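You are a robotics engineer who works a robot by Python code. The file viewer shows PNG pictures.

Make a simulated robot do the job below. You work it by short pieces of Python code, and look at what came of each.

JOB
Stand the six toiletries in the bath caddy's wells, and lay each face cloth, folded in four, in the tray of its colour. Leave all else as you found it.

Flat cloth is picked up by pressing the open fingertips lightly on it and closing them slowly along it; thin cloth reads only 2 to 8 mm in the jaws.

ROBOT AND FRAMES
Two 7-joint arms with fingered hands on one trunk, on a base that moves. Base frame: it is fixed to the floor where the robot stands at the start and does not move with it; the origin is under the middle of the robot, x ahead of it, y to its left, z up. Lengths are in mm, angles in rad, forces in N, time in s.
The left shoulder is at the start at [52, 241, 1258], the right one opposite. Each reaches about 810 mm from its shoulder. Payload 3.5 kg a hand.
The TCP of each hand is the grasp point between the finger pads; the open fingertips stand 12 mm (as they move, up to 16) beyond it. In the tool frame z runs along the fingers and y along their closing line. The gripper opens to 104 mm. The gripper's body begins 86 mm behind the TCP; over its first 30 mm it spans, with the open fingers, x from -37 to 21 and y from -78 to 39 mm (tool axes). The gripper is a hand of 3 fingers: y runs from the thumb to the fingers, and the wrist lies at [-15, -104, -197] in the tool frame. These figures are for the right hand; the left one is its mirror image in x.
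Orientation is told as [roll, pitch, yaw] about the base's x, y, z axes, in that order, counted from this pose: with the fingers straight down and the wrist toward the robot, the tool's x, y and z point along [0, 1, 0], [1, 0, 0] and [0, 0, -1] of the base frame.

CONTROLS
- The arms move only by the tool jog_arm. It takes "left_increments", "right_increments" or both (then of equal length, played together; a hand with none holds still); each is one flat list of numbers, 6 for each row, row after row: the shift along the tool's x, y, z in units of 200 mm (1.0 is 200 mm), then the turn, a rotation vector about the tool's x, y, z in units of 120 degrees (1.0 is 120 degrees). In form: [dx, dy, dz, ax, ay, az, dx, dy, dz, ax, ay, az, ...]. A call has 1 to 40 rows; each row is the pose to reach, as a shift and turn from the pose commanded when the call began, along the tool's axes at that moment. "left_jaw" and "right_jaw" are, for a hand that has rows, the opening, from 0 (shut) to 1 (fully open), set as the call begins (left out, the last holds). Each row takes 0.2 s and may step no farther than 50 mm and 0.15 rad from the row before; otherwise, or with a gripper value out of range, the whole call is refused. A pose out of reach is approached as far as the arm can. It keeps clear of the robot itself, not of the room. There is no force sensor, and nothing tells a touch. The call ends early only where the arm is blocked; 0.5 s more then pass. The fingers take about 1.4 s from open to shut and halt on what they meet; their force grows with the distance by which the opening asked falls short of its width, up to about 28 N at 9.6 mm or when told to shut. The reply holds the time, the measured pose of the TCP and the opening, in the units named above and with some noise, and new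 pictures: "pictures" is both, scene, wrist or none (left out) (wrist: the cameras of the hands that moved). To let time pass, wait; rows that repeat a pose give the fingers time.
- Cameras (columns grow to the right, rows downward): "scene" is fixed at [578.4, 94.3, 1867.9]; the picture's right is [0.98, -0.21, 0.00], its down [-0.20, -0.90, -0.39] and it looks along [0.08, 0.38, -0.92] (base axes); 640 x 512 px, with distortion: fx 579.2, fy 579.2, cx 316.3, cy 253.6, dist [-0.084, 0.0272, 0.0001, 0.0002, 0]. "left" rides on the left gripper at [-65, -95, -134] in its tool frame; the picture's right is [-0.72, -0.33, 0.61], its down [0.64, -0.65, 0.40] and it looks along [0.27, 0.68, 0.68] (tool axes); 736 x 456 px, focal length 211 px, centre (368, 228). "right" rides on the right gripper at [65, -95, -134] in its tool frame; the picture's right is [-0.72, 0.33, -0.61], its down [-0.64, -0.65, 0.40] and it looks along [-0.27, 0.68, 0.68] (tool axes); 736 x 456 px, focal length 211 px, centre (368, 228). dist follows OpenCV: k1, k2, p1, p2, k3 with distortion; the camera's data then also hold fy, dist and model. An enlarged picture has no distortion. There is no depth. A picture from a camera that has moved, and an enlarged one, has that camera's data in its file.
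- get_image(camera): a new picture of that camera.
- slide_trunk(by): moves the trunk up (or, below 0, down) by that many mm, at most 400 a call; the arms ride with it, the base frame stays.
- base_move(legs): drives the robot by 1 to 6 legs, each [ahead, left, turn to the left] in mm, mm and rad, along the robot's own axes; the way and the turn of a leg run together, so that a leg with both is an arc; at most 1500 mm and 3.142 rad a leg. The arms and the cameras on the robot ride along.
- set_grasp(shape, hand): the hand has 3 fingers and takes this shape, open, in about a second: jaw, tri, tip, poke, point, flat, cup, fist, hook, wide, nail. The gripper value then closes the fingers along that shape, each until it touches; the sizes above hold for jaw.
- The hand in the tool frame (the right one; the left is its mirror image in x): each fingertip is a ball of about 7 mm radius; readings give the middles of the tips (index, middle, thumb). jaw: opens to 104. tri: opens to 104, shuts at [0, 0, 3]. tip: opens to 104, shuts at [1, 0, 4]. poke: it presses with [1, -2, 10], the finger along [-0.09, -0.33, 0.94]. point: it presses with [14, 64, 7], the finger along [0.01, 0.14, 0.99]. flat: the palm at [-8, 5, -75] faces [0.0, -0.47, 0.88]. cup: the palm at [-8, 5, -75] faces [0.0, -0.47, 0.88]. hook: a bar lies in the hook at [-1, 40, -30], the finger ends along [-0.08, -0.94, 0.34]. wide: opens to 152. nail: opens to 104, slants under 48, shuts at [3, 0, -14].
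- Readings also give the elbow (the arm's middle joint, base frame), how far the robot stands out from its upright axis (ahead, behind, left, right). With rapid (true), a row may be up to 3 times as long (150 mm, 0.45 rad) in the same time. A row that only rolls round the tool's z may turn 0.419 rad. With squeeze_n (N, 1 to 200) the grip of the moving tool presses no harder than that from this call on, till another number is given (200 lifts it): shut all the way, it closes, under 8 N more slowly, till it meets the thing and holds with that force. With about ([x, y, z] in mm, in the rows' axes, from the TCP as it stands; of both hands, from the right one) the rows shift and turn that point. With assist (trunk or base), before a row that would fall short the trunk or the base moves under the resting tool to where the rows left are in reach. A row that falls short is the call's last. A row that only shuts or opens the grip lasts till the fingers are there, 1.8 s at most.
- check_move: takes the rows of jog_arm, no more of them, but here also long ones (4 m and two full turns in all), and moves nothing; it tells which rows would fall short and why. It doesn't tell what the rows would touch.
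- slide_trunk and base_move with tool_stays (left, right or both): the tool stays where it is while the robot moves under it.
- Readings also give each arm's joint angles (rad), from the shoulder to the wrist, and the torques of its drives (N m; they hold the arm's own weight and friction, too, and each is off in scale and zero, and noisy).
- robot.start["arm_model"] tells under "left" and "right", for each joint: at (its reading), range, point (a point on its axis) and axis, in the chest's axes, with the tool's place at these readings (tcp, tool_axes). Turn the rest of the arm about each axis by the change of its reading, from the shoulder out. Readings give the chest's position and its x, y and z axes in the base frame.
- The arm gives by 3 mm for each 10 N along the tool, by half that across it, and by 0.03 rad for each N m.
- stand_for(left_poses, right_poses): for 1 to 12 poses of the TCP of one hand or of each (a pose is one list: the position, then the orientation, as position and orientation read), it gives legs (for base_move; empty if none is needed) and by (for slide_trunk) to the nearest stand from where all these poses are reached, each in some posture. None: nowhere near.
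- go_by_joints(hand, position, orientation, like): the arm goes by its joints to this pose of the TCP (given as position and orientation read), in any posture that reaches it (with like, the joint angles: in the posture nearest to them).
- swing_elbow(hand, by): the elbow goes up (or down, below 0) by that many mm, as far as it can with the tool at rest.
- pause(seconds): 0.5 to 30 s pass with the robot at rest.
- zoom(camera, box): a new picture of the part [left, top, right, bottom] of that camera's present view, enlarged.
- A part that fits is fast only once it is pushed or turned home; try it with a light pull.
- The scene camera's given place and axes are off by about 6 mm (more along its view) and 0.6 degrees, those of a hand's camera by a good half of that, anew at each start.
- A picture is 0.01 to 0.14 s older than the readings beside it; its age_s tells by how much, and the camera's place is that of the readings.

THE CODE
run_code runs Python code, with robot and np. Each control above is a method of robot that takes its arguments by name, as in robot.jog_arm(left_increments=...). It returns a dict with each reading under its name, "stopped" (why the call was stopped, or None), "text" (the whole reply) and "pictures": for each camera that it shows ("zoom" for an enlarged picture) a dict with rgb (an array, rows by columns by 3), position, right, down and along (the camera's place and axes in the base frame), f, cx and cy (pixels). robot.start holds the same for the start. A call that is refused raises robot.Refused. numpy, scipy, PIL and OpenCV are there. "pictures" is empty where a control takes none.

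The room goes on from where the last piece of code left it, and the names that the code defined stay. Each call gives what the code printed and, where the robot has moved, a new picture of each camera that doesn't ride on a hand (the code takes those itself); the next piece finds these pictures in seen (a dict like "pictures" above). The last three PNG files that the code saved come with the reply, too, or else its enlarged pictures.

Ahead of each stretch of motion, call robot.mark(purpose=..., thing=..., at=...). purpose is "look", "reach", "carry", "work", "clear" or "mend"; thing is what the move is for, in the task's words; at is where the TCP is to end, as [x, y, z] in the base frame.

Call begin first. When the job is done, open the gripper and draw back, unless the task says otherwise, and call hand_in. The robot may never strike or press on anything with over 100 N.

Request:
begin()

```text
The code runs in /workdir/runs/start0.
time: 0.0
left_position: [318.0, 388.5, 1009.9]
left_orientation: [-0.003, 0.0, -0.001]
left_gripper_width: 103.7
left_shape: jaw
left_fingertips: [[-6.3, 58.5, 3.5], [10.4, 58.3, 4.2], [0.2, -59.4, 1.9]]
left_joint angles: [-0.417, 0.799, 0.695, 2.51, 0.948, -1.497, 0.321]
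left_joint torques: [1.38, 6.1, 3.87, 2.51, -0.03, 0.55, 0.09]
left_elbow: [-21.7, 468.1, 1076.5]
right_position: [481.9, 0.1, 1093.4]
right_orientation: [0.0, -0.001, 0.0]
right_gripper_width: 103.5
right_shape: jaw
right_fingertips: [[5.7, 58.4, 2.9], [-11.6, 58.7, 3.9], [-0.2, -59.4, 2.6]]
right_joint angles: [1.454, 0.218, -1.243, 1.841, 0.773, -1.827, 1.37]
right_joint torques: [12.45, -0.64, 6.16, 1.04, -0.48, 0.24, -0.04]
right_elbow: [348.0, -279.0, 1207.1]
trunk travel left (down, up): [-354.0, 400.0]
robot x, y, heading: [4.2, 1.8, 0.002]
stands out: [557.0, 240.0, 543.0, 338.0]
chest position: [31.6, -0.5, 1259.7]
chest axes: [[0.9961, 0.0, -0.0883], [0.0, 1.0, 0.0], [0.0883, 0.0, 0.9961]]
at 0 s; pictures: scene
```

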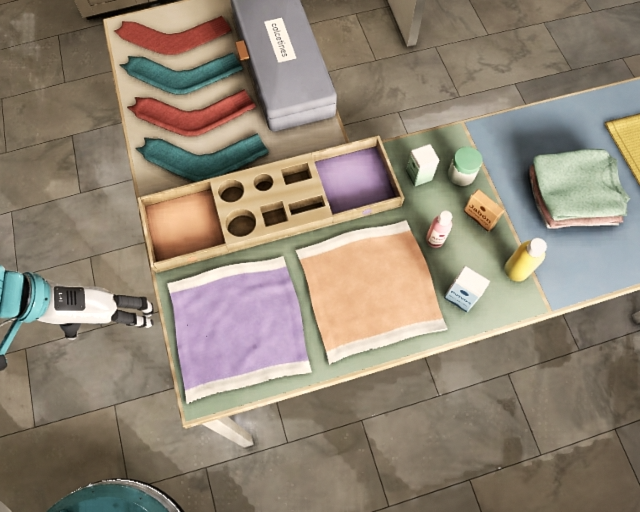

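```python
from PIL import Image
import json
print({k:(v if k not in('pictures','text') else '...') for k,v in robot.start.items()})
p=robot.start['pictures']['scene']
print({k:v for k,v in p.items() if k!='rgb'})
z1=robot.zoom(camera='scene',box=[130,120,420,300])
z2=robot.zoom(camera='scene',box=[390,130,570,320])
z3=robot.zoom(camera='scene',box=[150,200,460,440])
for z in (z1,z2,z3):
    print({k:v for k,v in z['pictures']['zoom'].items() if k!='rgb'}, z['pictures']['zoom']['rgb'].shape)
```

```text
{'stopped': None, 'text': '...', 'time': 0.0, 'left_position': [318.0, 388.5, 1009.9], 'left_orientation': [-0.003, 0.0, -0.001], 'left_gripper_width': 103.7, 'left_shape': 'jaw', 'left_fingertips': [[-6.3, 58.5, 3.5], [10.4, 58.3, 4.2], [0.2, -59.4, 1.9]], 'left_joint angles': [-0.417, 0.799, 0.695, 2.51, 0.948, -1.497, 0.321], 'left_joint torques': [1.38, 6.1, 3.87, 2.51, -0.03, 0.55, 0.09], 'left_elbow': [-21.7, 468.1, 1076.5], 'right_position': [481.9, 0.1, 1093.4], 'right_orientation': [0.0, -0.001, 0.0], 'right_gripper_width': 103.5, 'right_shape': 'jaw', 'right_fingertips': [[5.7, 58.4, 2.9], [-11.6, 58.7, 3.9], [-0.2, -59.4, 2.6]], 'right_joint angles': [1.454, 0.218, -1.243, 1.841, 0.773, -1.827, 1.37], 'right_joint torques': [12.45, -0.64, 6.16, 1.04, -0.48, 0.24, -0.04], 'right_elbow': [348.0, -279.0, 1207.1], 'trunk travel left (down, up)': [-354.0, 400.0], 'robot x, y, heading': [4.2, 1.8, 0.002], 'stands out': [557.0, 240.0, 543.0, 338.0], 'chest position': [31.6, -0.5, 1259.7], 'chest axes': [[0.9961, 0.0, -0.0883], [0.0, 1.0, 0.0], [0.0883, 0.0, 0.9961]], 'pictures': '...', 'arm_model': {'left': {'at': [-0.41626, 0.79901, 0.69412, 2.50996, 0.94859, -1.49714, 0.32149], 'range': [[-1.15192, 2.96706], [-0.40143, 2.56563], [-2.56563, 2.56563], [0.03491, 2.51327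], [-2.86234, 2.86234], [-2.00713, 2.00713], [-3.00197, 3.00197]], 'point': [[20.0, 173.5, 0.0], [20.0, 240.5, 0.0], [-5.5, 305.4, -57.7], [-39.5, 469.5, -189.2], [43.3, 463.9, -146.0], [185.7, 404.3, -36.4], [222.5, 404.2, -77.3]], 'axis': [[0.0, -1.0, 0.0], [0.9146, 0.0, -0.4044], [0.282, -0.7167, 0.6378], [0.3623, -0.536, -0.7625], [-0.7521, 0.3151, -0.5788], [-0.2361, -0.9488, -0.2096], [-0.669, 0.0023, 0.7433]], 'slides': [False, False, False, False, False, False, False], 'tcp': [306.9, 388.7, -223.8], 'tool_axes': [[0.0014, 1.0, -0.0018], [0.9962, -0.0012, 0.0869], [0.0869, -0.0019, -0.9962]]}, 'right': {'at': [1.45316, 0.21852, -1.2418, 1.84185, 0.7737, -1.82701, 1.37061], 'range': [[-1.15192, 2.96706], [-0.40143, 2.56563], [-2.56563, 2.56563], [0.03491, 2.51327], [-2.86234, 2.86234], [-2.00713, 2.00713], [-3.00197, 3.00197]], 'point': [[20.0, -173.5, 0.0], [20.0, -240.5, 0.0], [107.7, -260.1, -10.4], [319.3, -279.4, -26.0], [345.7, -193.8, 1.3], [340.6, -14.3, 61.2], [377.4, -14.3, 20.4]], 'axis': [[0.0, -1.0, 0.0], [-0.1174, 0.0, -0.9931], [0.9695, -0.2168, -0.1146], [0.0416, -0.3153, 0.9481], [-0.0267, 0.9482, 0.3165], [0.7277, -0.1987, 0.6565], [0.6698, -0.0005, -0.7425]], 'slides': [False, False, False, False, False, False, False], 'tcp': [462.0, 0.7, -126.1], 'tool_axes': [[0.0002, 1.0, -0.0005], [0.9961, -0.0002, 0.088], [0.088, -0.0005, -0.9961]]}}}
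{'position': array([ 578.4,   94.3, 1867.9]), 'right': array([ 0.9769, -0.2137,  0.    ]), 'down': array([-0.1965, -0.8982, -0.3931]), 'along': array([ 0.084 ,  0.3841, -0.9195]), 'f': 579.2, 'cx': 316.3, 'cy': 253.6, 'fy': 579.2, 'dist': array([-0.084 ,  0.0272,  0.0001,  0.0002,  0.    ]), 'model': 'radial', 'age_s': 0.051}
{'position': array([ 578.4,   94.3, 1867.9]), 'right': array([ 0.9769, -0.2137,  0.    ]), 'down': array([-0.1965, -0.8982, -0.3931]), 'along': array([ 0.084 ,  0.3841, -0.9195]), 'f': 1264.4, 'cx': 411.9, 'cy': 352.5, 'age_s': 0.051} (512, 640, 3)
{'position': array([ 578.4,   94.3, 1867.9]), 'right': array([ 0.9769, -0.2137,  0.    ]), 'down': array([-0.1965, -0.8982, -0.3931]), 'along': array([ 0.084 ,  0.3841, -0.9195]), 'f': 1532.6, 'cx': -119.9, 'cy': 333.2, 'age_s': 0.051} (512, 640, 3)
{'position': array([ 578.4,   94.3, 1867.9]), 'right': array([ 0.9769, -0.2137,  0.    ]), 'down': array([-0.1965, -0.8982, -0.3931]), 'along': array([ 0.084 ,  0.3841, -0.9195]), 'f': 1178.6, 'cx': 343.6, 'cy': 118.3, 'age_s': 0.051} (512, 640, 3)
at 0 s; pictures: 002_zoom.png, 003_zoom.png, 004_zoom.png
```

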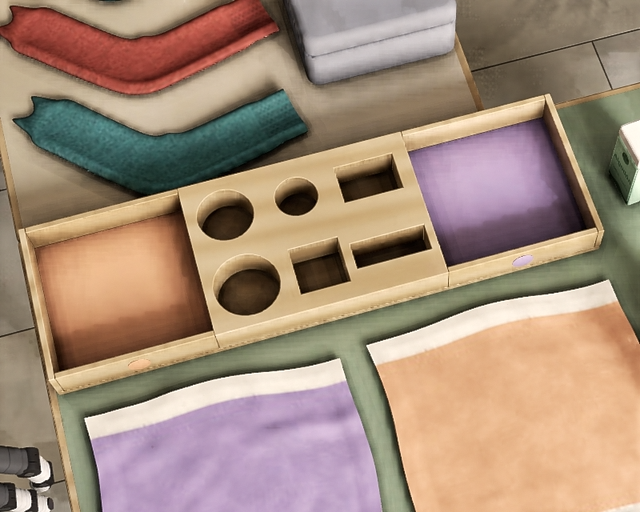

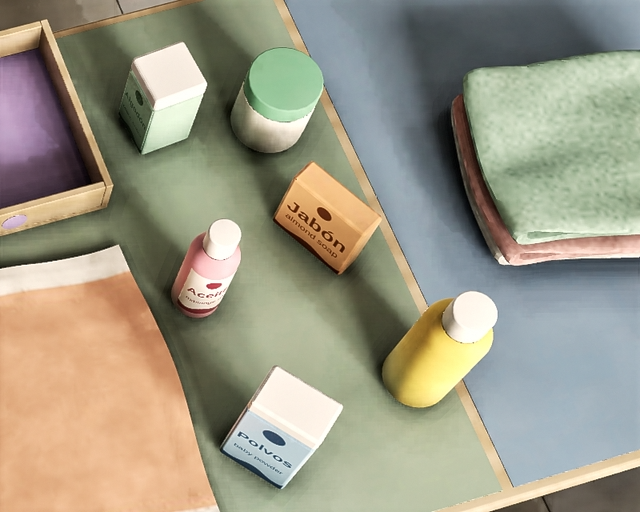

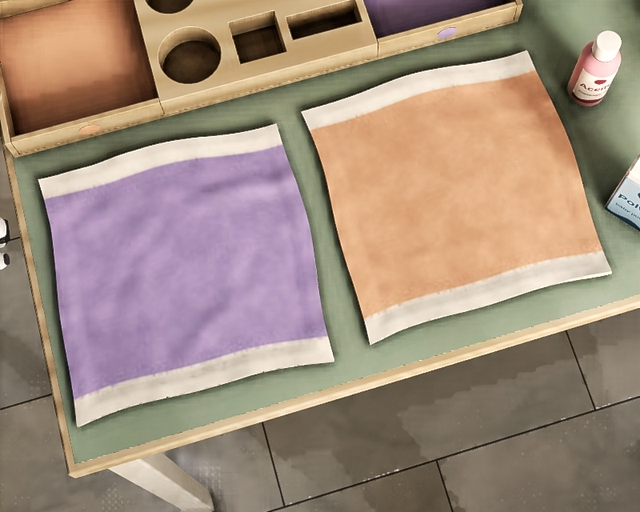

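```python
import cv2
def save(pic,name,scale=1):
    im=Image.fromarray(pic['rgb'])
    if scale!=1: im=im.resize((int(im.width*scale),int(im.height*scale)),Image.LANCZOS)
    im.save(name)
L0=robot.get_image(camera='left')['pictures']['left']
R0=robot.get_image(camera='right')['pictures']['right']
S0=robot.get_image(camera='scene')['pictures']['scene']
for p in (L0,R0): print({k:v for k,v in p.items() if k!='rgb'})
save(L0,'L0.png',1.5);save(R0,'R0.png',1.5);save(S0,'S0.png',2)
```

```text
{'position': array([ 223.6,  324.7, 1143.8]), 'right': array([-0.3259, -0.7213, -0.6112]), 'down': array([-0.6535,  0.639 , -0.4057]), 'along': array([ 0.6831,  0.2671, -0.6797]), 'f': 211.0, 'cx': 368.0, 'cy': 228.0, 'age_s': 0.031}
{'position': array([ 384.7,   65.9, 1226. ]), 'right': array([ 0.3244, -0.7201,  0.6133]), 'down': array([-0.6529, -0.6397, -0.4057]), 'along': array([ 0.6844, -0.2688, -0.6776]), 'f': 211.0, 'cx': 368.0, 'cy': 228.0, 'age_s': 0.026}
at 0 s; pictures: L0.png, R0.png, S0.png
```

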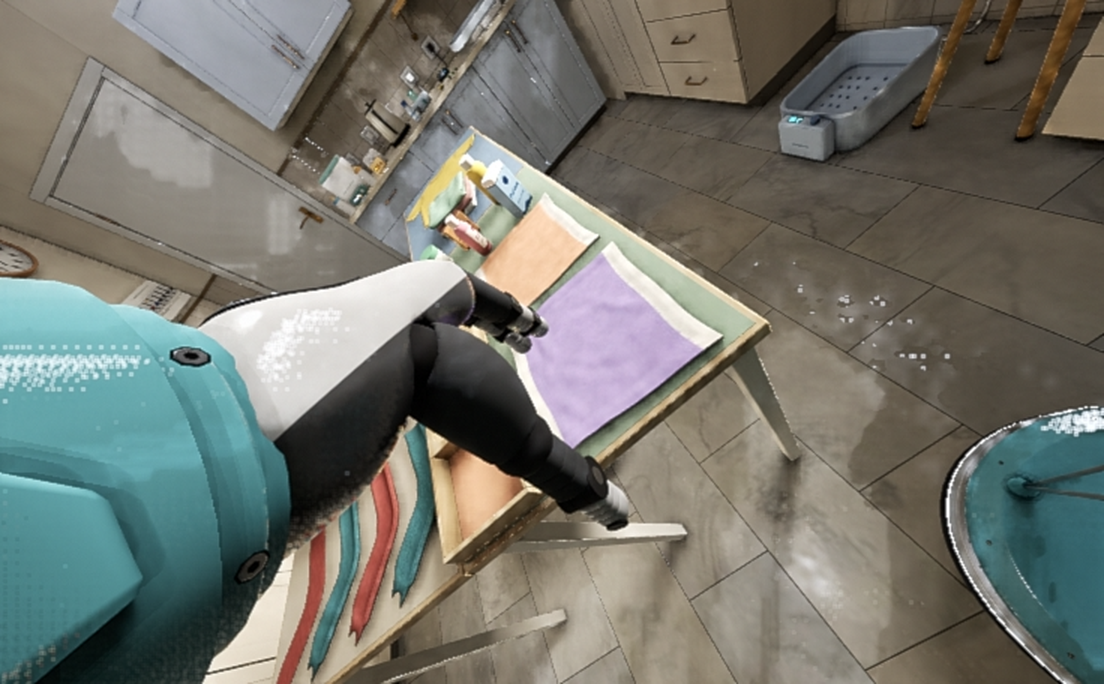

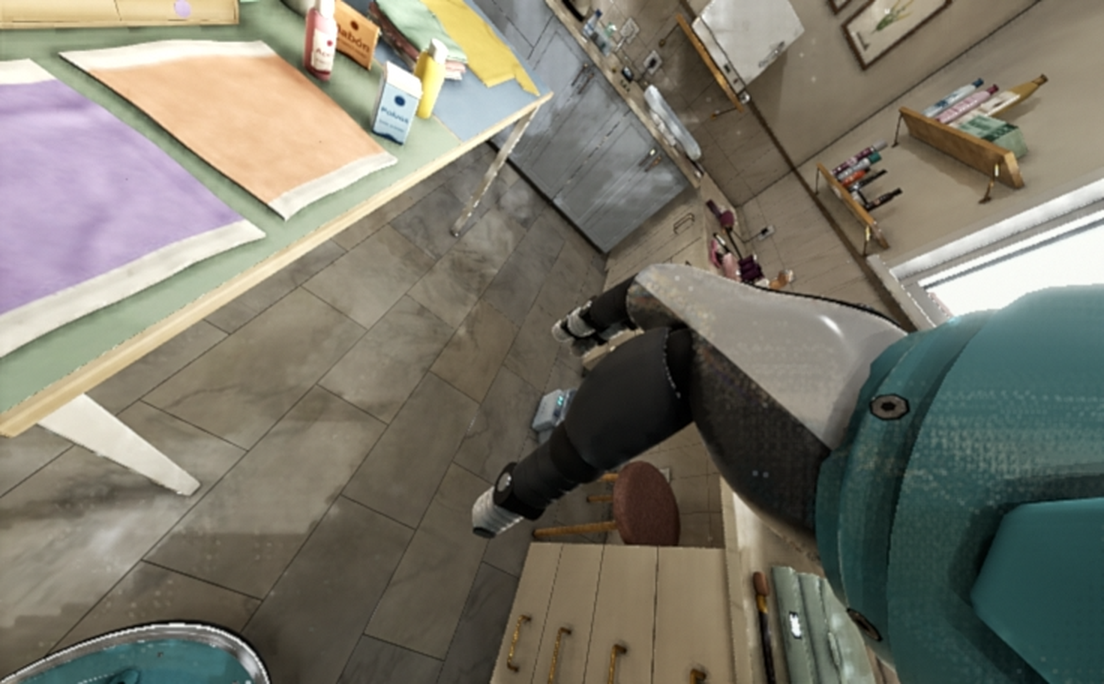

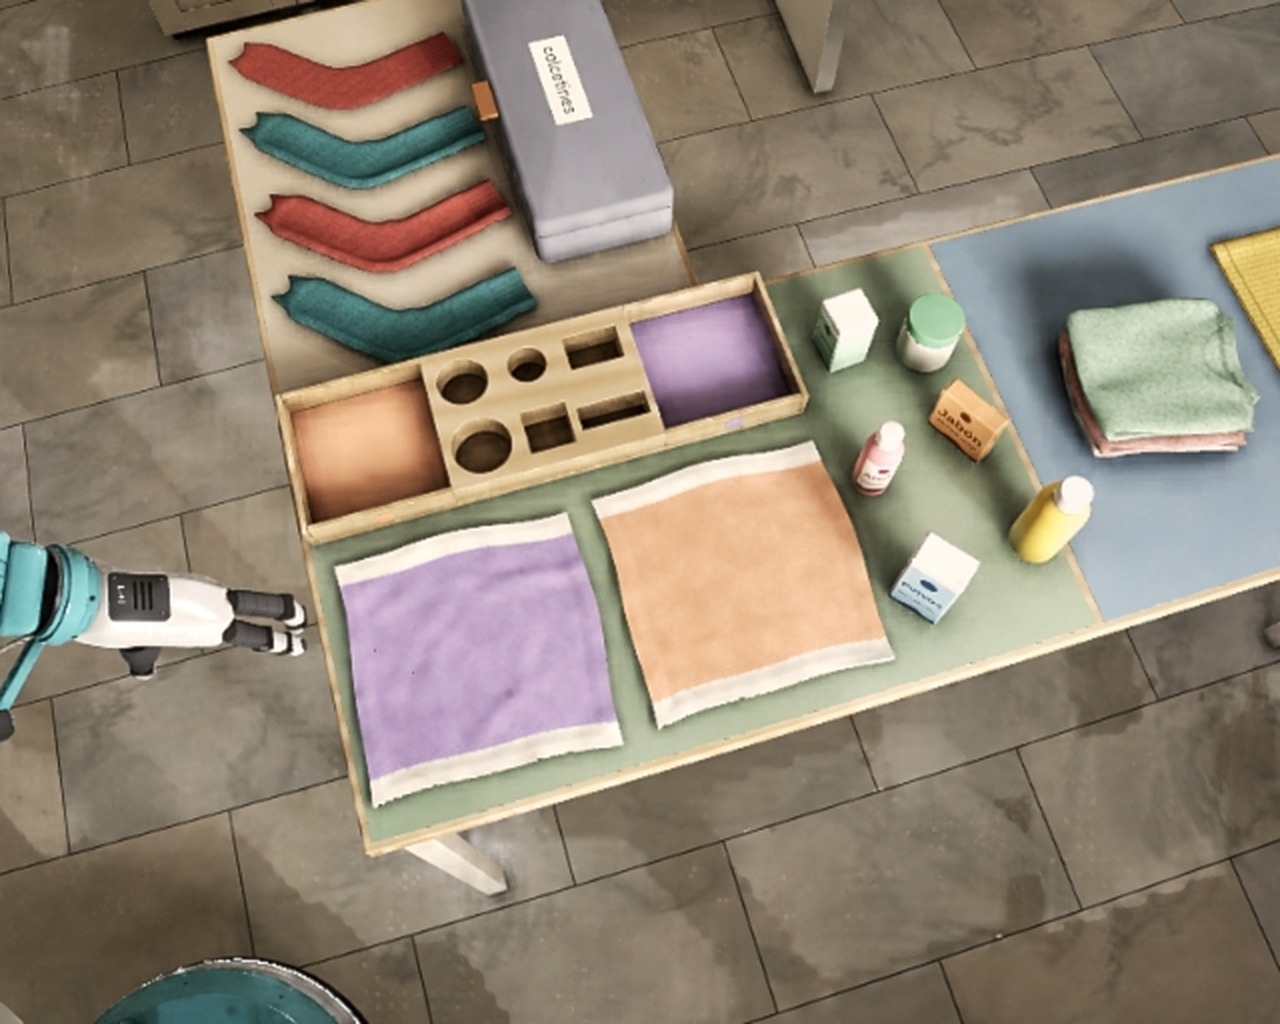

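```python
def ray(p,u,v):
    if 'dist' in p and p.get('dist') is not None:
        K=np.array([[p['f'],0,p['cx']],[0,p.get('fy',p['f']),p['cy']],[0,0,1.]])
        x,y=cv2.undistortPoints(np.array([[[u,v]]],float),K,np.array(p['dist'],float))[0,0]
    else:
        x=(u-p['cx'])/p['f'];y=(v-p['cy'])/p['f']
    d=x*np.array(p['right'])+y*np.array(p['down'])+np.array(p['along'])
    return np.array(p['position'],float),d/np.linalg.norm(d)
def onz(p,u,v,z):
    o,d=ray(p,u,v);return o+d*(z-o[2])/d[2]
def proj(p,X):
    X=np.atleast_2d(np.array(X,float))-np.array(p['position'])
    c=np.stack([X@np.array(p['right']),X@np.array(p['down']),X@np.array(p['along'])],1)
    x=c[:,0]/c[:,2];y=c[:,1]/c[:,2]
    if p.get('dist') is not None:
        k1,k2,p1,p2,k3=p['dist'];r2=x*x+y*y;s=1+k1*r2+k2*r2**2+k3*r2**3
        x,y=x*s+2*p1*x*y+p2*(r2+2*x*x),y*s+p1*(r2+2*y*y)+2*p2*x*y
    return np.stack([p['cx']+p['f']*x,p['cy']+p.get('fy',p['f'])*y],1)
def tri(*obs):
    A=np.zeros((3,3));b=np.zeros(3);rs=[]
    for p,u,v in obs:
        o,d=ray(p,u,v);M=np.eye(3)-np.outer(d,d);A+=M;b+=M@o;rs.append((o,M))
    X=np.linalg.solve(A,b)
    return X,[float(np.linalg.norm(M@(X-o))) for o,M in rs]
def zoom(cam,box,name=None):
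    p=robot.zoom(camera=cam,box=[int(b) for b in box])['pictures']['zoom']
    if name: save(p,name)
    return p
np.set_printoptions(precision=1,suppress=True,linewidth=160)
Z1=z1['pictures']['zoom'];Z2=z2['pictures']['zoom'];Z3=z3['pictures']['zoom']
ZR1=zoom('right',[0,0,280,174],'a.png')
ZL1=zoom('left',[290,100,530,310],'b.png')
ZR2=zoom('right',[180,0,340,110],'c.png')
print(ZR1['rgb'].shape, ZL1['rgb'].shape)
```

```text
(456, 736, 3) (456, 736, 3)
at 0 s; pictures: a.png, b.png, c.png
```

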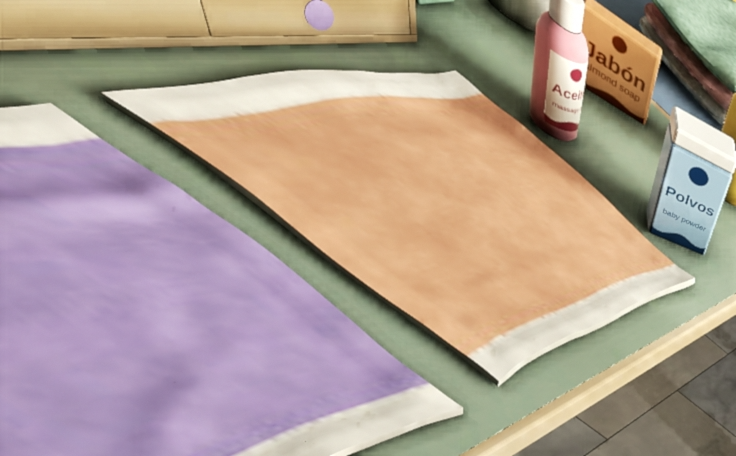

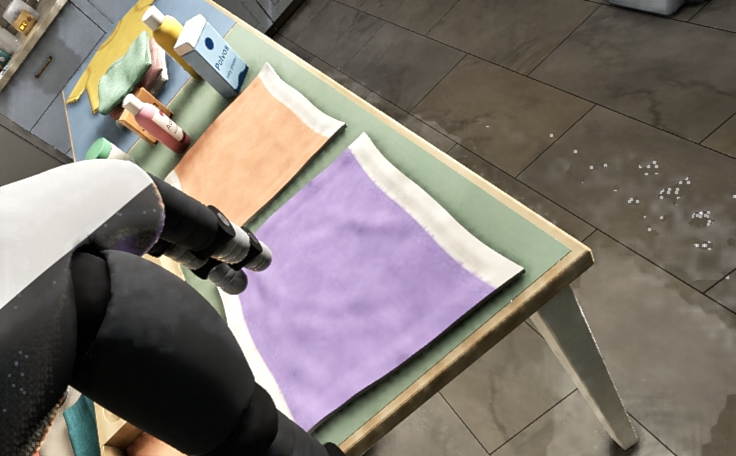

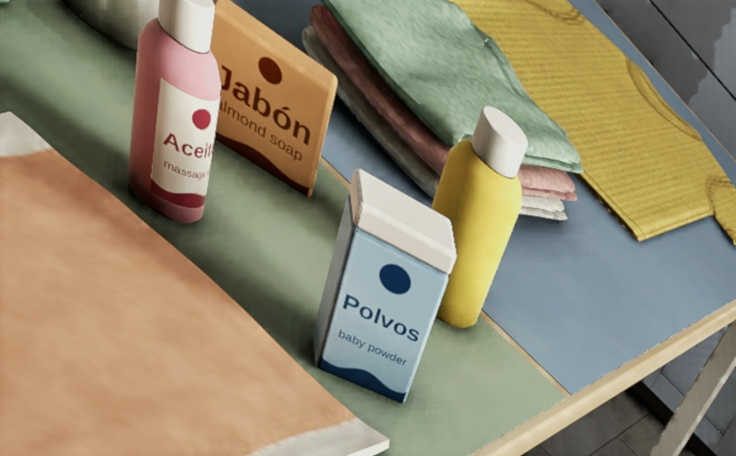

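```python
pts={
'P_far_right':[(Z3,277,124),(ZR1,51,103)],
'P_near_right':[(Z3,333,361),(ZR1,463,410),(ZL1,364,133)],
'P_near_left':[(Z3,77,426),(ZL1,524,270)],
'O_far_left':[(Z3,302,112),(ZR1,103,92)],
'O_far_right':[(Z3,527,51),(ZR1,457,71)],
'O_near_right':[(Z3,611,272),(ZR1,695,280),(ZL1,267,63)],
'O_near_left':[(Z3,370,344),(ZR1,500,383),(ZL1,345,124)],
'table_corner':[(Z3,72,473),(ZL1,591,250)],
'dot':[(Z3,446,33),(ZR1,318,15)],
}
for k,o in pts.items():
    X,e=tri(*o);print(k,X,np.round(e,1))
```

```text
P_far_right [614.1 543.3 804.7] [4.6 4.6]
P_near_right [613.8 294.1 824.9] [9.6 7.8 4.9]
P_near_left [385.9 288.9 835.4] [5.8 5.8]
O_far_left [640.7 550.4 804.4] [4.9 4.9]
O_far_right [874.7 562.9 808.4] [7.6 7.6]
O_near_right [878.  317.5 826.6] [10.9  9.1  5.8]
O_near_left [649.1 301.5 823.6] [10.3  8.   5.4]
table_corner [374.2 251.9 827.7] [6.7 6.7]
dot [797.9 595.2 820.4] [6.6 6.6]
at 0 s; pictures: none, as the robot has not moved
```

```python
ZW=zoom('scene',[205,150,340,258],'a.png')
ZTL=zoom('scene',[125,175,245,275],'b.png')
ZTR=zoom('scene',[300,125,420,225],'c.png')
```

```text
at 0 s; pictures: a.png, b.png, c.png
```

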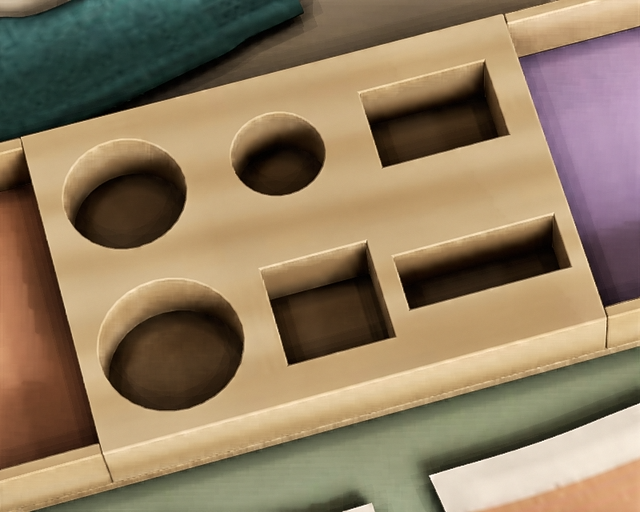

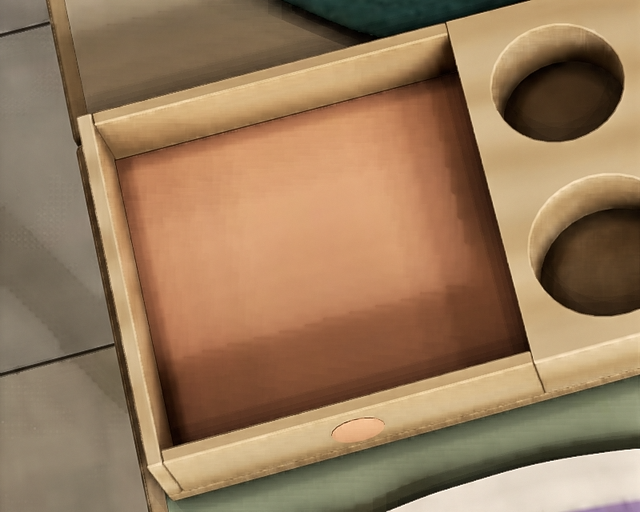

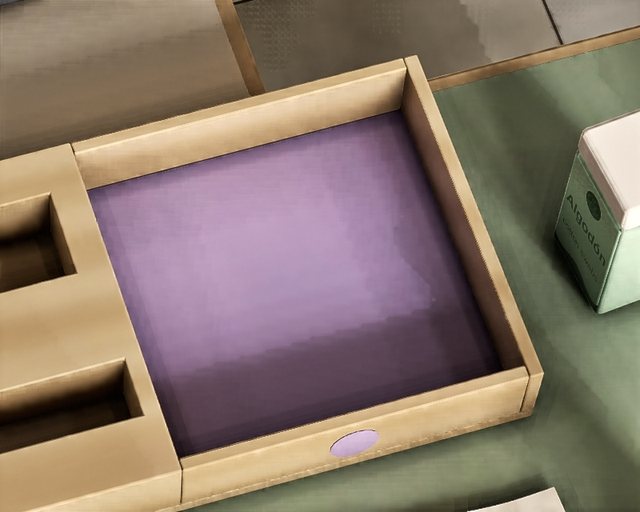

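```python
ZA=zoom('scene',[395,125,502,210],'a.png')
ZB=zoom('scene',[410,175,517,260],'b.png')
ZC=zoom('scene',[440,230,553,320],'c.png')
```

```text
at 0 s; pictures: a.png, b.png, c.png
```

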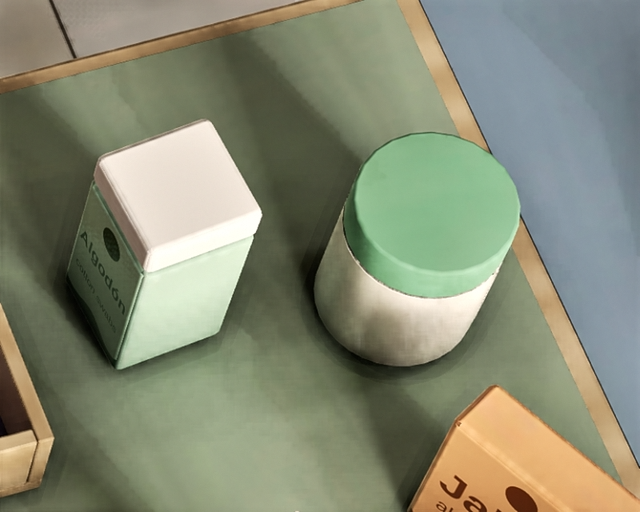

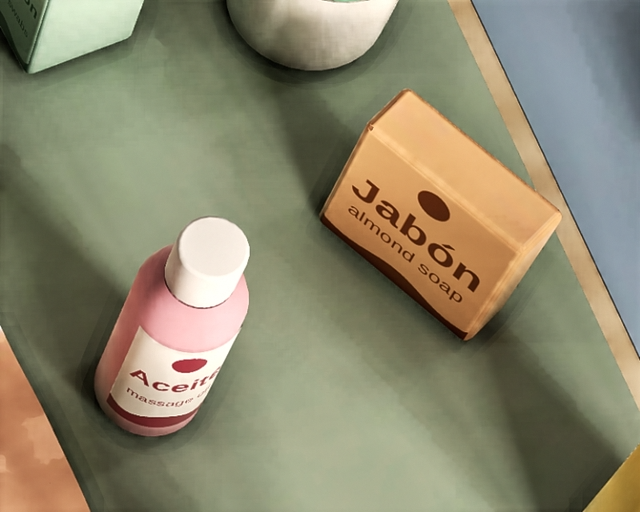

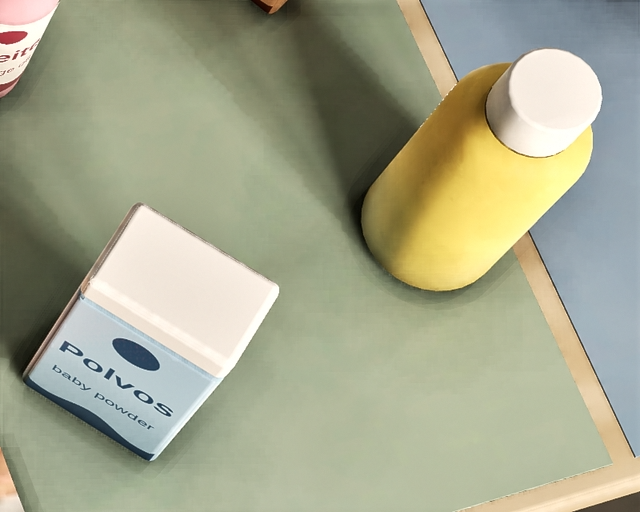

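```python
ZF=zoom('scene',[55,270,162,355],'a.png')
ZLF=zoom('left',[300,190,440,360],'b.png')
ZRF=zoom('right',[295,190,435,370],'c.png')
from scipy.spatial.transform import Rotation as Rot
R00=np.array([[0,1,0],[1,0,0],[0,0,-1.]]).T
def Rof(rpy): return Rot.from_euler('xyz',rpy).as_matrix()@R00
def rpyof(R): return Rot.from_matrix(R@R00.T).as_euler('xyz')
st=robot.start
for h,ps in (('left',[ZF,ZLF]),('right',[ZRF])):
    tips=np.array(st[h+'_position'])+(Rof(st[h+'_orientation'])@np.array(st[h+'_fingertips']).T).T
    print(h,tips)
    for p in ps: print(proj(p,tips), p['f'])
```

```text
left [[ 376.5  382.1 1006.4]
 [ 376.3  398.8 1005.7]
 [ 258.6  388.8 1008. ]]
[[559.4 361.9]
 [553.2 303.5]
 [106.3 429.6]] 3334.7
[[343.3  82. ]
 [313.8 111.3]
 [470.4 412.4]] 565.9
right [[ 540.3    5.8 1090.6]
 [ 540.6  -11.5 1089.6]
 [ 422.5   -0.1 1090.7]]
[[402.2  75.9]
 [430.6 103.8]
 [284.1 382.4]] 534.4
at 0 s; pictures: a.png, b.png, c.png
```

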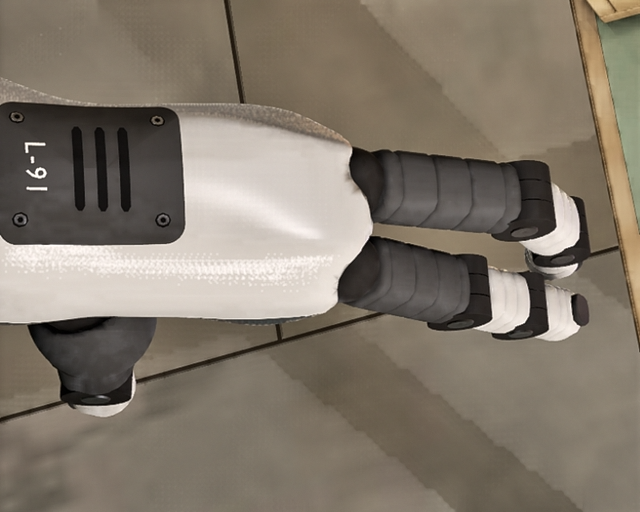

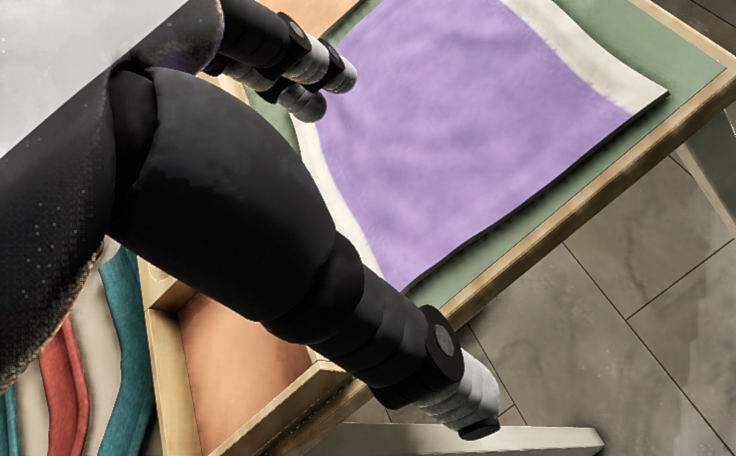

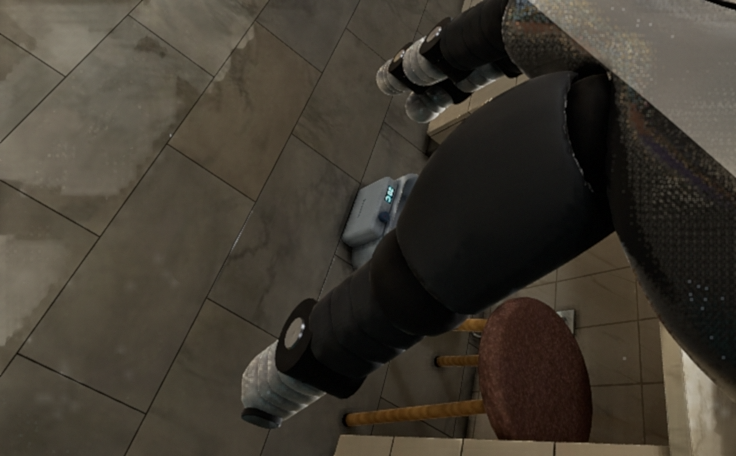

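```python
from scipy.optimize import least_squares
CAL={'scene':np.zeros(6),'left':np.zeros(6),'right':np.zeros(6)}
def tag(p,c): p['cam']=c; return p
for p in (Z1,Z2,Z3,ZW,ZTL,ZTR,ZA,ZB,ZC,ZF,S0): tag(p,'scene')
for p in (ZL1,ZLF,L0): tag(p,'left')
for p in (ZR1,ZR2,ZRF,R0): tag(p,'right')
def cor(p,cal=None):
    c=(cal or CAL)[p['cam']]
    M=np.stack([p['right'],p['down'],p['along']],1).astype(float)
    U,_,Vt=np.linalg.svd(M);M=U@Vt
    M2=M@Rot.from_rotvec(c[:3]).as_matrix()
    q=dict(p);q['right'],q['down'],q['along']=M2[:,0],M2[:,1],M2[:,2]
    q['position']=np.array(p['position'])+M@c[3:]
    return q
def zoom(cam,box,name=None):
    p=robot.zoom(camera=cam,box=[int(b) for b in box])['pictures']['zoom'];p['cam']=cam
    if name: save(p,name)
    return p
def tipsof(r,h): return np.array(r[h+'_position'])+(Rof(r[h+'_orientation'])@np.array(r[h+'_fingertips']).T).T
tl=tipsof(st,'left');tr=tipsof(st,'right')
known=[(ZF,tl[0],562,316,6),(ZF,tl[1],555,257,6),(ZF,tl[2],103,390,8),
       (ZLF,tl[0],339,76,3),(ZLF,tl[1],309,106,3),(ZLF,tl[2],470,408,6),
       (ZRF,tr[0],393,79,3),(ZRF,tr[1],421,107,3),(ZRF,tr[2],270,397,6)]
plane=['P_far_right','P_near_right','P_near_left','O_far_left','O_far_right','O_near_right','O_near_left']
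def bundle(pts,known,groups,verbose=True,sig=1.5):
    names=list(pts);X0=np.array([tri(*[(cor(p),u,v) for p,u,v in pts[k]])[0] for k in names])
    gz0=[np.mean([X0[names.index(k)][2] for k in g]) for g,s in groups]
    def unpack(x):
        cal={c:np.r_[x[6*i:6*i+3]/1000,x[6*i+3:6*i+6]] for i,c in enumerate(('scene','left','right'))}
        return cal,x[18:18+3*len(names)].reshape(-1,3),x[18+3*len(names):]
    def f(x):
        cal,X,gz=unpack(x);r=[];cache={}
        def C(p):
            if id(p) not in cache: cache[id(p)]=cor(p,cal)
            return cache[id(p)]
        r+=list(cal['scene'][:3]/0.009)+list(cal['scene'][3:]/np.array([5,5,9]))
        for c in('left','right'): r+=list(cal[c][:3]/0.005)+list(cal[c][3:]/3)
        for k,Xi in zip(names,X):
            for p,u,v in pts[k]:
                s=np.hypot(sig,p['f']*0.0008) if p['cam']!='scene' else sig
                r+=list((proj(C(p),Xi)[0]-[u,v])/s)
        for p,Xk,u,v,s in known: r+=list((proj(C(p),Xk)[0]-[u,v])/s)
        for (g,s),z in zip(groups,gz):
            for k in g: r.append((X[names.index(k)][2]-z)/s)
        return np.array(r)
    x0=np.r_[np.concatenate([np.r_[CAL[c][:3]*1000,CAL[c][3:]] for c in('scene','left','right')]),X0.ravel(),gz0]
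    s=least_squares(f,x0,loss='soft_l1',f_scale=2)
    cal,X,gz=unpack(s.x)
    cov=np.linalg.pinv(s.jac.T@s.jac);sd=np.sqrt(np.diag(cov))
    if verbose:
        print('cost',s.cost,'n',len(s.fun))
        for i,c in enumerate(cal): print(c,np.degrees(cal[c][:3]).round(2).tolist(),cal[c][3:])
        for i,(k,Xi) in enumerate(zip(names,X)):
            print(k,Xi,'sd',sd[18+3*i:21+3*i],[ (proj(cor(p,cal),Xi)[0]-[u,v]).round(1).tolist() for p,u,v in pts[k]])
        print('gz',gz,sd[18+3*len(names):])
        print('known',[(proj(cor(p,cal),Xk)[0]-[u,v]).round(1).tolist() for p,Xk,u,v,_ in known])
    return cal,dict(zip(names,X)),gz
cal,PX,gz=bundle(pts,known,[(plane,1.5)])
CAL.update(cal)
```

```text
cost 7.203569847981985 n 85
scene [-0.61, 0.22, 0.27] [-0.8  2.9 -6.3]
left [-0.01, 0.3, 0.15] [0.5 1.8 1. ]
right [0.26, -0.11, 0.04] [ 3.8 -1.   0.1]
P_far_right [610.  522.  824.5] sd [2.4 2.8 3.3] [[-0.1, -0.4], [-0.0, 0.3]]
P_near_right [613.5 288.6 824. ] sd [2.2 1.5 3. ] [[0.0, -0.4], [-0.1, -0.3], [0.9, -0.5]]
P_near_left [384.9 282.3 824.6] sd [1.5 1.3 3.1] [[0.6, -0.7], [0.7, 0.2]]
O_far_left [635.9 528.8 824.2] sd [2.6 2.9 3.3] [[-0.0, -0.0], [0.0, 0.0]]
O_far_right [866.3 543.6 824.2] sd [4.2 3.4 3.4] [[0.4, 0.3], [-0.3, -0.1]]
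O_near_right [878.8 311.7 824.6] sd [4.1 2.2 3.3] [[0.1, -0.1], [0.1, 0.2], [0.2, 0.5]]
O_near_left [648.5 295.7 823.5] sd [2.4 1.6 3.1] [[-0.4, 0.3], [0.0, -0.7], [0.2, -0.5]]
table_corner [372.8 244.2 816. ] sd [1.5 1.4 3.6] [[-0.3, 1.0], [-0.7, 0.2]]
dot [790.7 574.6 836.8] sd [3.8 3.8 4.1] [[0.3, 0.2], [-0.2, -0.0]]
gz [824.2] [3.]
known [[-3.3, 0.9], [-3.0, 2.2], [5.9, -3.8], [-0.3, 1.0], [0.1, 0.6], [-3.4, -1.8], [0.8, 1.8], [1.5, 1.7], [0.0, -7.2]]
at 0 s; pictures: none, as the robot has not moved
```

```python
ZT=820.
def P(p,u,v,z): return onz(cor(p),u,v,z)
def vheight(p,bot,top,z0=None):
    B=P(p,*bot,z0 or ZT);o,d=ray(cor(p),*top)
    t=np.dot(B[:2]-o[:2],d[:2])/np.dot(d[:2],d[:2]);X=o+t*d
    return B,X
print(vheight(ZW,(112,482),(103,452)));print(vheight(ZW,(607,347),(606,315)))
print(vheight(ZTR,(531,414),(543,373)));print(vheight(ZTL,(176,499),(149,466)))
for zc in (858,):
    for n,c in dict(block=[(21,137),(504,14),(606,315),(103,452)],rect=[(359,92),(486,60),(509,134),(382,167)],sq=[(260,269),(367,240),(396,337),(288,365)],slot=[(392,256),(555,214),(571,266),(410,310)]).items():
        X=np.array([P(ZW,u,v,zc) for u,v in c]);print(n,X[:,:2].tolist().__repr__()[:0],X.mean(0),np.linalg.norm(X-np.roll(X,-1,0),axis=1),np.degrees(np.arctan2(*(X[1]-X[0]+X[2]-X[3])[[1,0]])))
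    for n,c in dict(big=[(97,350),(244,340),(172,278),(168,410)],mid=[(63,197),(186,190),(127,139),(123,249)],small=[(231,157),(325,151),(279,112),(277,195)]).items():
        X=np.array([P(ZW,u,v,zc) for u,v in c]);print(n,X.mean(0),np.linalg.norm(X[0]-X[1]),np.linalg.norm(X[2]-X[3]))
print('alg',vheight(ZA,(116,368),(146,254)),vheight(ZA,(219,332),(262,212)))
print('soap',vheight(ZB,(320,216),(370,125)),vheight(ZB,(467,340),(524,249)))
print('pol',vheight(ZC,(24,377),(90,279)),vheight(ZC,(152,461),(226,360)))
```

```text
(array([505.5, 557.2, 820. ]), array([506.1, 557.3, 851. ]))
(array([721.7, 572.7, 820. ]), array([720.4, 573.1, 850.7]))
(array([867.4, 580.1, 820. ]), array([867.3, 580.2, 854.8]))
(array([360.9, 544.5, 820. ]), array([360. , 544.1, 856.2]))
block  [607.9 637.6 858. ] [214.  151.3 213.3 152.1] 4.060142634965037
rect  [669.9 679.  858. ] [56.6 37.8 56.  38.1] 3.8151161097183555
sq  [608.3 600.5 858. ] [46.3 46.8 45.9 46. ] 3.968761772171808
slot  [674.8 605.1 858. ] [70.9 25.3 69.8 26.3] 3.9785248353533422
big [541.4 595.8 858. ] 60.396325599842335 60.15685093917856
mid [534.7 669.4 858. ] 51.71774889662148 52.55138286844431
small [601.2 674.1 858. ] 39.84936661944088 40.16375850607136
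alg (array([906.5, 618.9, 820. ]), array([904.7, 620. , 895.8])) (array([946.3, 624.9, 820. ]), array([945.8, 625.2, 899.3]))
soap (array([989.2, 542.2, 820. ]), array([989.6, 541.8, 886.6])) (array([1023.2,  486.2,  820. ]), array([1022.6,  486.9,  888.9]))
pol (array([893.6, 373.5, 820. ]), array([893.9, 373.2, 919.7])) (array([927.3, 335. , 820. ]), array([925.8, 337.1, 923.4]))
at 0 s; pictures: none, as the robot has not moved
```

```python
a=zoom('scene',[0,370,260,512],'a.png')
b=zoom('left',[520,220,736,456],'b.png')
c=zoom('right',[0,260,320,456],'c.png')
for z in (0,100,200,300,400,500):
    print(z,P(S0,118,479,z),P(S0,50,508,z),P(S0,180,510,z),'|',P(L0,630,340,z),P(L0,730,272,z),P(L0,700,450,z),'|',P(R0,120,414,z),P(R0,178,455,z),P(R0,5,452,z))
print('leg foot',P(S0,248,445,0),P(L0,529,305,0),P(R0,128,329,0))
print('far leg',P(R0,304,157,0))
print('stool',P(R0,356,355,0),P(L0,612,85,0),P(L0,683,92,0),'footbath',P(L0,548,107,0),P(L0,520,100,0),'dresser',P(L0,497,68,0),P(L0,695,90,0),P(R0,354,363,0))
```

```text
0 [ -8.1 249.5   0. ] [-223.4  207.5    0. ] [166.9 122.2   0. ] | [170.1 124.2   0. ] [ 208.4 -203.9    0. ] [-68.3 216.9   0. ] | [198.9  76.6   0. ] [ 161.7 -160.3    0. ] [ 67.1 231.9   0. ]
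100 [ 23.1 240.9 100. ] [-180.7  201.2  100. ] [188.7 120.5 100. ] | [174.7 141.9 100. ] [ 209.7 -157.5  100. ] [-42.8 226.4 100. ] | [214.1  75.6 100. ] [ 180.  -142.1  100. ] [ 93.1 218.2 100. ]
200 [ 54.3 232.4 200. ] [-137.9  194.9  200. ] [210.6 118.7 200. ] | [179.3 159.5 200. ] [ 210.9 -111.1  200. ] [-17.3 236.  200. ] | [229.4  74.5 200. ] [ 198.3 -123.8  200. ] [119.1 204.5 200. ]
300 [ 85.5 223.8 300. ] [-95.2 188.6 300. ] [232.5 117.  300. ] | [184.  177.2 300. ] [212.2 -64.7 300. ] [  8.2 245.5 300. ] | [244.7  73.5 300. ] [ 216.6 -105.6  300. ] [145.1 190.8 300. ]
400 [116.7 215.3 400. ] [-52.5 182.3 400. ] [254.4 115.2 400. ] | [188.6 194.8 400. ] [213.5 -18.4 400. ] [ 33.7 255.  400. ] | [260.   72.5 400. ] [235.  -87.4 400. ] [171.1 177.2 400. ]
500 [148.  206.8 500. ] [ -9.8 176.  500. ] [276.3 113.5 500. ] | [193.2 212.4 500. ] [214.8  28.  500. ] [ 59.2 264.6 500. ] | [275.3  71.4 500. ] [253.3 -69.1 500. ] [197.1 163.5 500. ]
leg foot [401.9 265.6   0. ] [390.8 279.1   0. ] [391.1 258.8   0. ]
far leg [1754.2  351.3    0. ]
stool [ 742.  -717.3    0. ] [ 983.1 -705.2    0. ] [ 744.3 -726.1    0. ] footbath [1132.8 -520.5    0. ] [1316.  -514.4    0. ] dresser [1708.5 -686.     0. ] [ 721.9 -741.8    0. ] [ 699.5 -722.2    0. ]
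at 0 s; pictures: a.png, b.png, c.png
```

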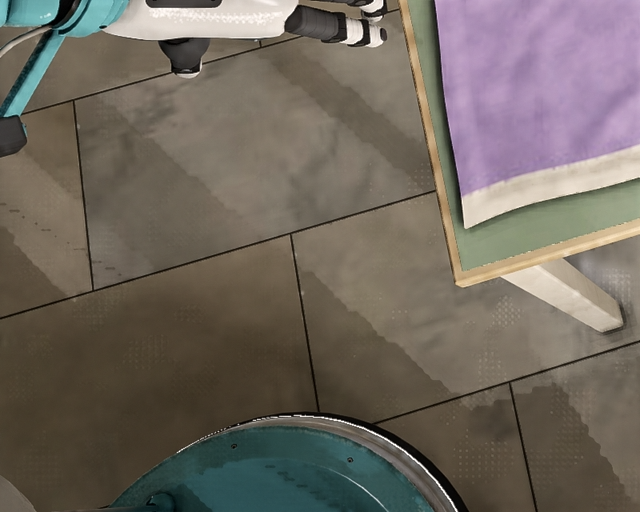

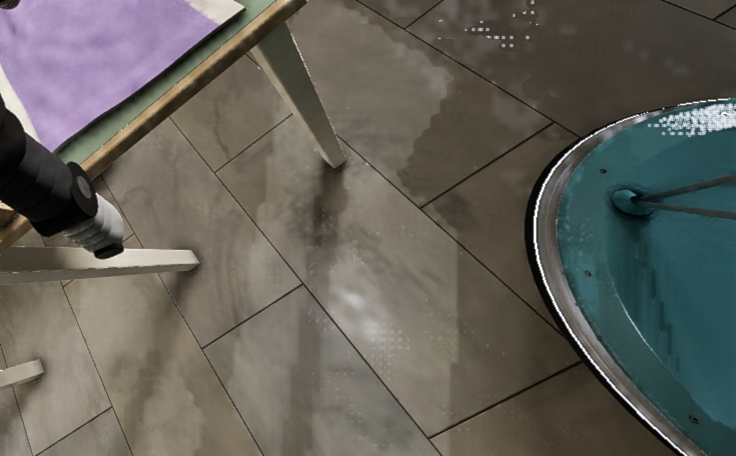

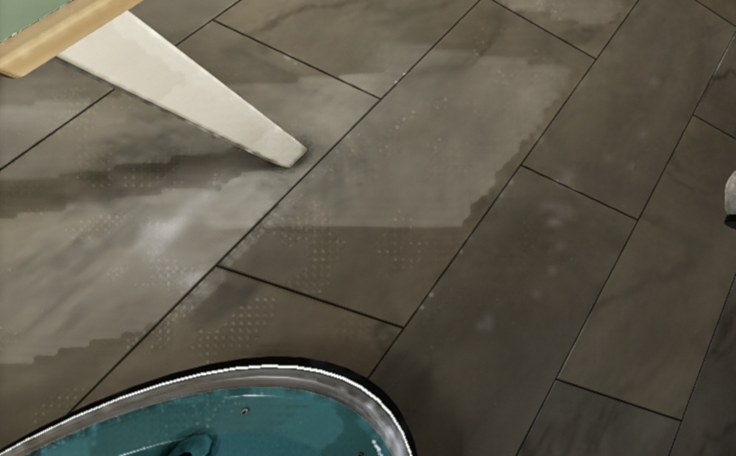

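```python
from PIL import ImageDraw
def circ(c,r,z,n=48):
    a=np.linspace(0,2*np.pi,n+1);return np.stack([c[0]+r*np.cos(a),c[1]+r*np.sin(a),np.full_like(a,z)],1)
def rect(c,w,d,yaw,z):
    a=np.radians(yaw);u=np.array([np.cos(a),np.sin(a)]);v=np.array([-u[1],u[0]])
    return np.array([[*(np.array(c[:2])+i*w/2*u+j*d/2*v),z] for i,j in((-1,-1),(1,-1),(1,1),(-1,1),(-1,-1))])
def overlay(p,lines,name,scale=1.5,dots=()):
    im=Image.fromarray(p['rgb']);im=im.resize((int(im.width*scale),int(im.height*scale)),Image.LANCZOS);d=ImageDraw.Draw(im);q=cor(p)
    for L in lines:
        if ((np.array(L)-q['position'])@q['along']).min()<5: continue
        uv=(proj(q,L)+0.5)*scale;d.line([tuple(x) for x in uv],fill=(255,0,255),width=1)
    for X in dots:
        u,v=(proj(q,X)[0]+0.5)*scale;d.ellipse([u-3,v-3,u+3,v+3],outline=(255,0,0))
    im.save(name)
def fitcirc(p,uv,z):
    X=np.array([P(p,u,v,z) for u,v in uv])[:,:2]
    s=least_squares(lambda x:np.linalg.norm(X-x[:2],axis=1)-x[2],np.r_[X.mean(0),20]);return s.x,np.abs(s.fun).max()
def fitcyl(p,top,bot,zb):
    def f(x):
        T=np.array([P(p,u,v,x[2]) for u,v in top])[:,:2];B=np.array([P(p,u,v,zb) for u,v in bot])[:,:2]
        return np.r_[np.linalg.norm(T-x[:2],axis=1)-x[3],np.linalg.norm(B-x[:2],axis=1)-x[4]]
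    c,_=fitcirc(p,bot,zb)
    s=least_squares(f,[c[0],c[1],900,15,c[2]]);return s.x,np.abs(s.fun).max()
print('jar',fitcyl(ZA,[(354,195),(430,132),(519,200),(440,271),(375,150),(495,154)],[(315,292),(325,328),(360,356),(400,365),(440,356),(465,335)],822))
print('pink',fitcyl(ZB,[(178,245),(212,216),(249,246),(214,276)],[(95,385),(101,410),(122,430),(150,436),(180,429),(195,414)],822))
print('yellow',fitcyl(ZC,[(509,88),(552,48),(601,90),(558,128)],[(362,222),(372,255),(400,282),(435,291),(465,285),(485,270)],822))
for n,p,z,c in (('alg',ZA,899,[(100,156),(207,120),(261,210),(150,252)]),('soap',ZB,888,[(372,125),(406,90),(562,209),(524,249)]),('pol',ZC,922,[(92,279),(139,203),(278,286),(227,361)])):
    X=np.array([P(p,u,v,z) for u,v in c]);print(n,X.mean(0),np.linalg.norm(X-np.roll(X,-1,0),axis=1),np.degrees(np.arctan2(*(X[1]-X[0]+X[2]-X[3])[[1,0]])),np.degrees(np.arctan2(*(X[2]-X[1]+X[3]-X[0])[[1,0]])))
```

```text
jar (array([1010.5,  624.4,  885. ,   27.8,   28.3]), np.float64(0.5569298615405884))
pink (array([910.8, 492.1, 930.1,  10.6,  17.9]), np.float64(0.470723823782631))
yellow (array([1048.6,  394.4,  946. ,   14.2,   23.5]), np.float64(0.49313316400371043))
alg [922.3 641.7 899. ] [39.6 38.4 41.4 39.8] 9.389288752275272 -80.48410428313227
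soap [1014.3  519.4  888. ] [18.1 63.4 20.2 63.3] 33.218480182813934 -57.264375620004266
pol [921.8 365.1 922. ] [31.1 49.9 31.3 48.2] 41.76813504963538 -47.07441487798381
at 0 s; pictures: none, as the robot has not moved
```

```python
def pose(x,y,z,head,tilt=0,roll=0):
    # head: direction (deg, base frame) of tool y (thumb -> fingers); tilt>0: fingers lean forward
    R=Rot.from_euler('z',head,degrees=True).as_matrix()@Rot.from_euler('y',-tilt,degrees=True).as_matrix()@Rot.from_euler('x',roll,degrees=True).as_matrix()@R00
    return np.array([x,y,z],float),R
def plist(pr): return [float(v) for v in pr[0]]+[float(v) for v in rpyof(pr[1])]
picks=[pose(1010,624,865,94),pose(922,642,875,99),pose(1014,519,870,33),pose(911,492,890,94),pose(1049,394,900,94),pose(922,365,900,42)]
wells=[pose(541,596,870,94),pose(608,600,880,94),pose(675,605,875,94),pose(601,674,895,94),pose(535,669,905,94),pose(670,679,905,94)]
for name,kw in (('right all',dict(right_poses=[plist(p) for p in picks+wells])),('right picks',dict(right_poses=[plist(p) for p in picks])),('right wells',dict(right_poses=[plist(p) for p in wells])),('left all',dict(left_poses=[plist(p) for p in picks+wells]))):
    try:
        r=robot.stand_for(**kw);print(name,r['text'])
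    except robot.Refused as e: print(name,'refused',e)
```

```text
right all legs: [[450.0, 0.0, 0.0], [0.0, 0.0, 1.571]]
by: -200.0
right picks legs: [[750.0, 75.0, 0.0], [0.0, 0.0, 1.571]]
by: 0.0
right wells legs: [[150.0, 450.0, 0.0], [0.0, 0.0, 0.524]]
by: -100.0
left all legs: [[600.0, 75.0, 0.0]]
by: 0.0
at 0 s; pictures: scene
```

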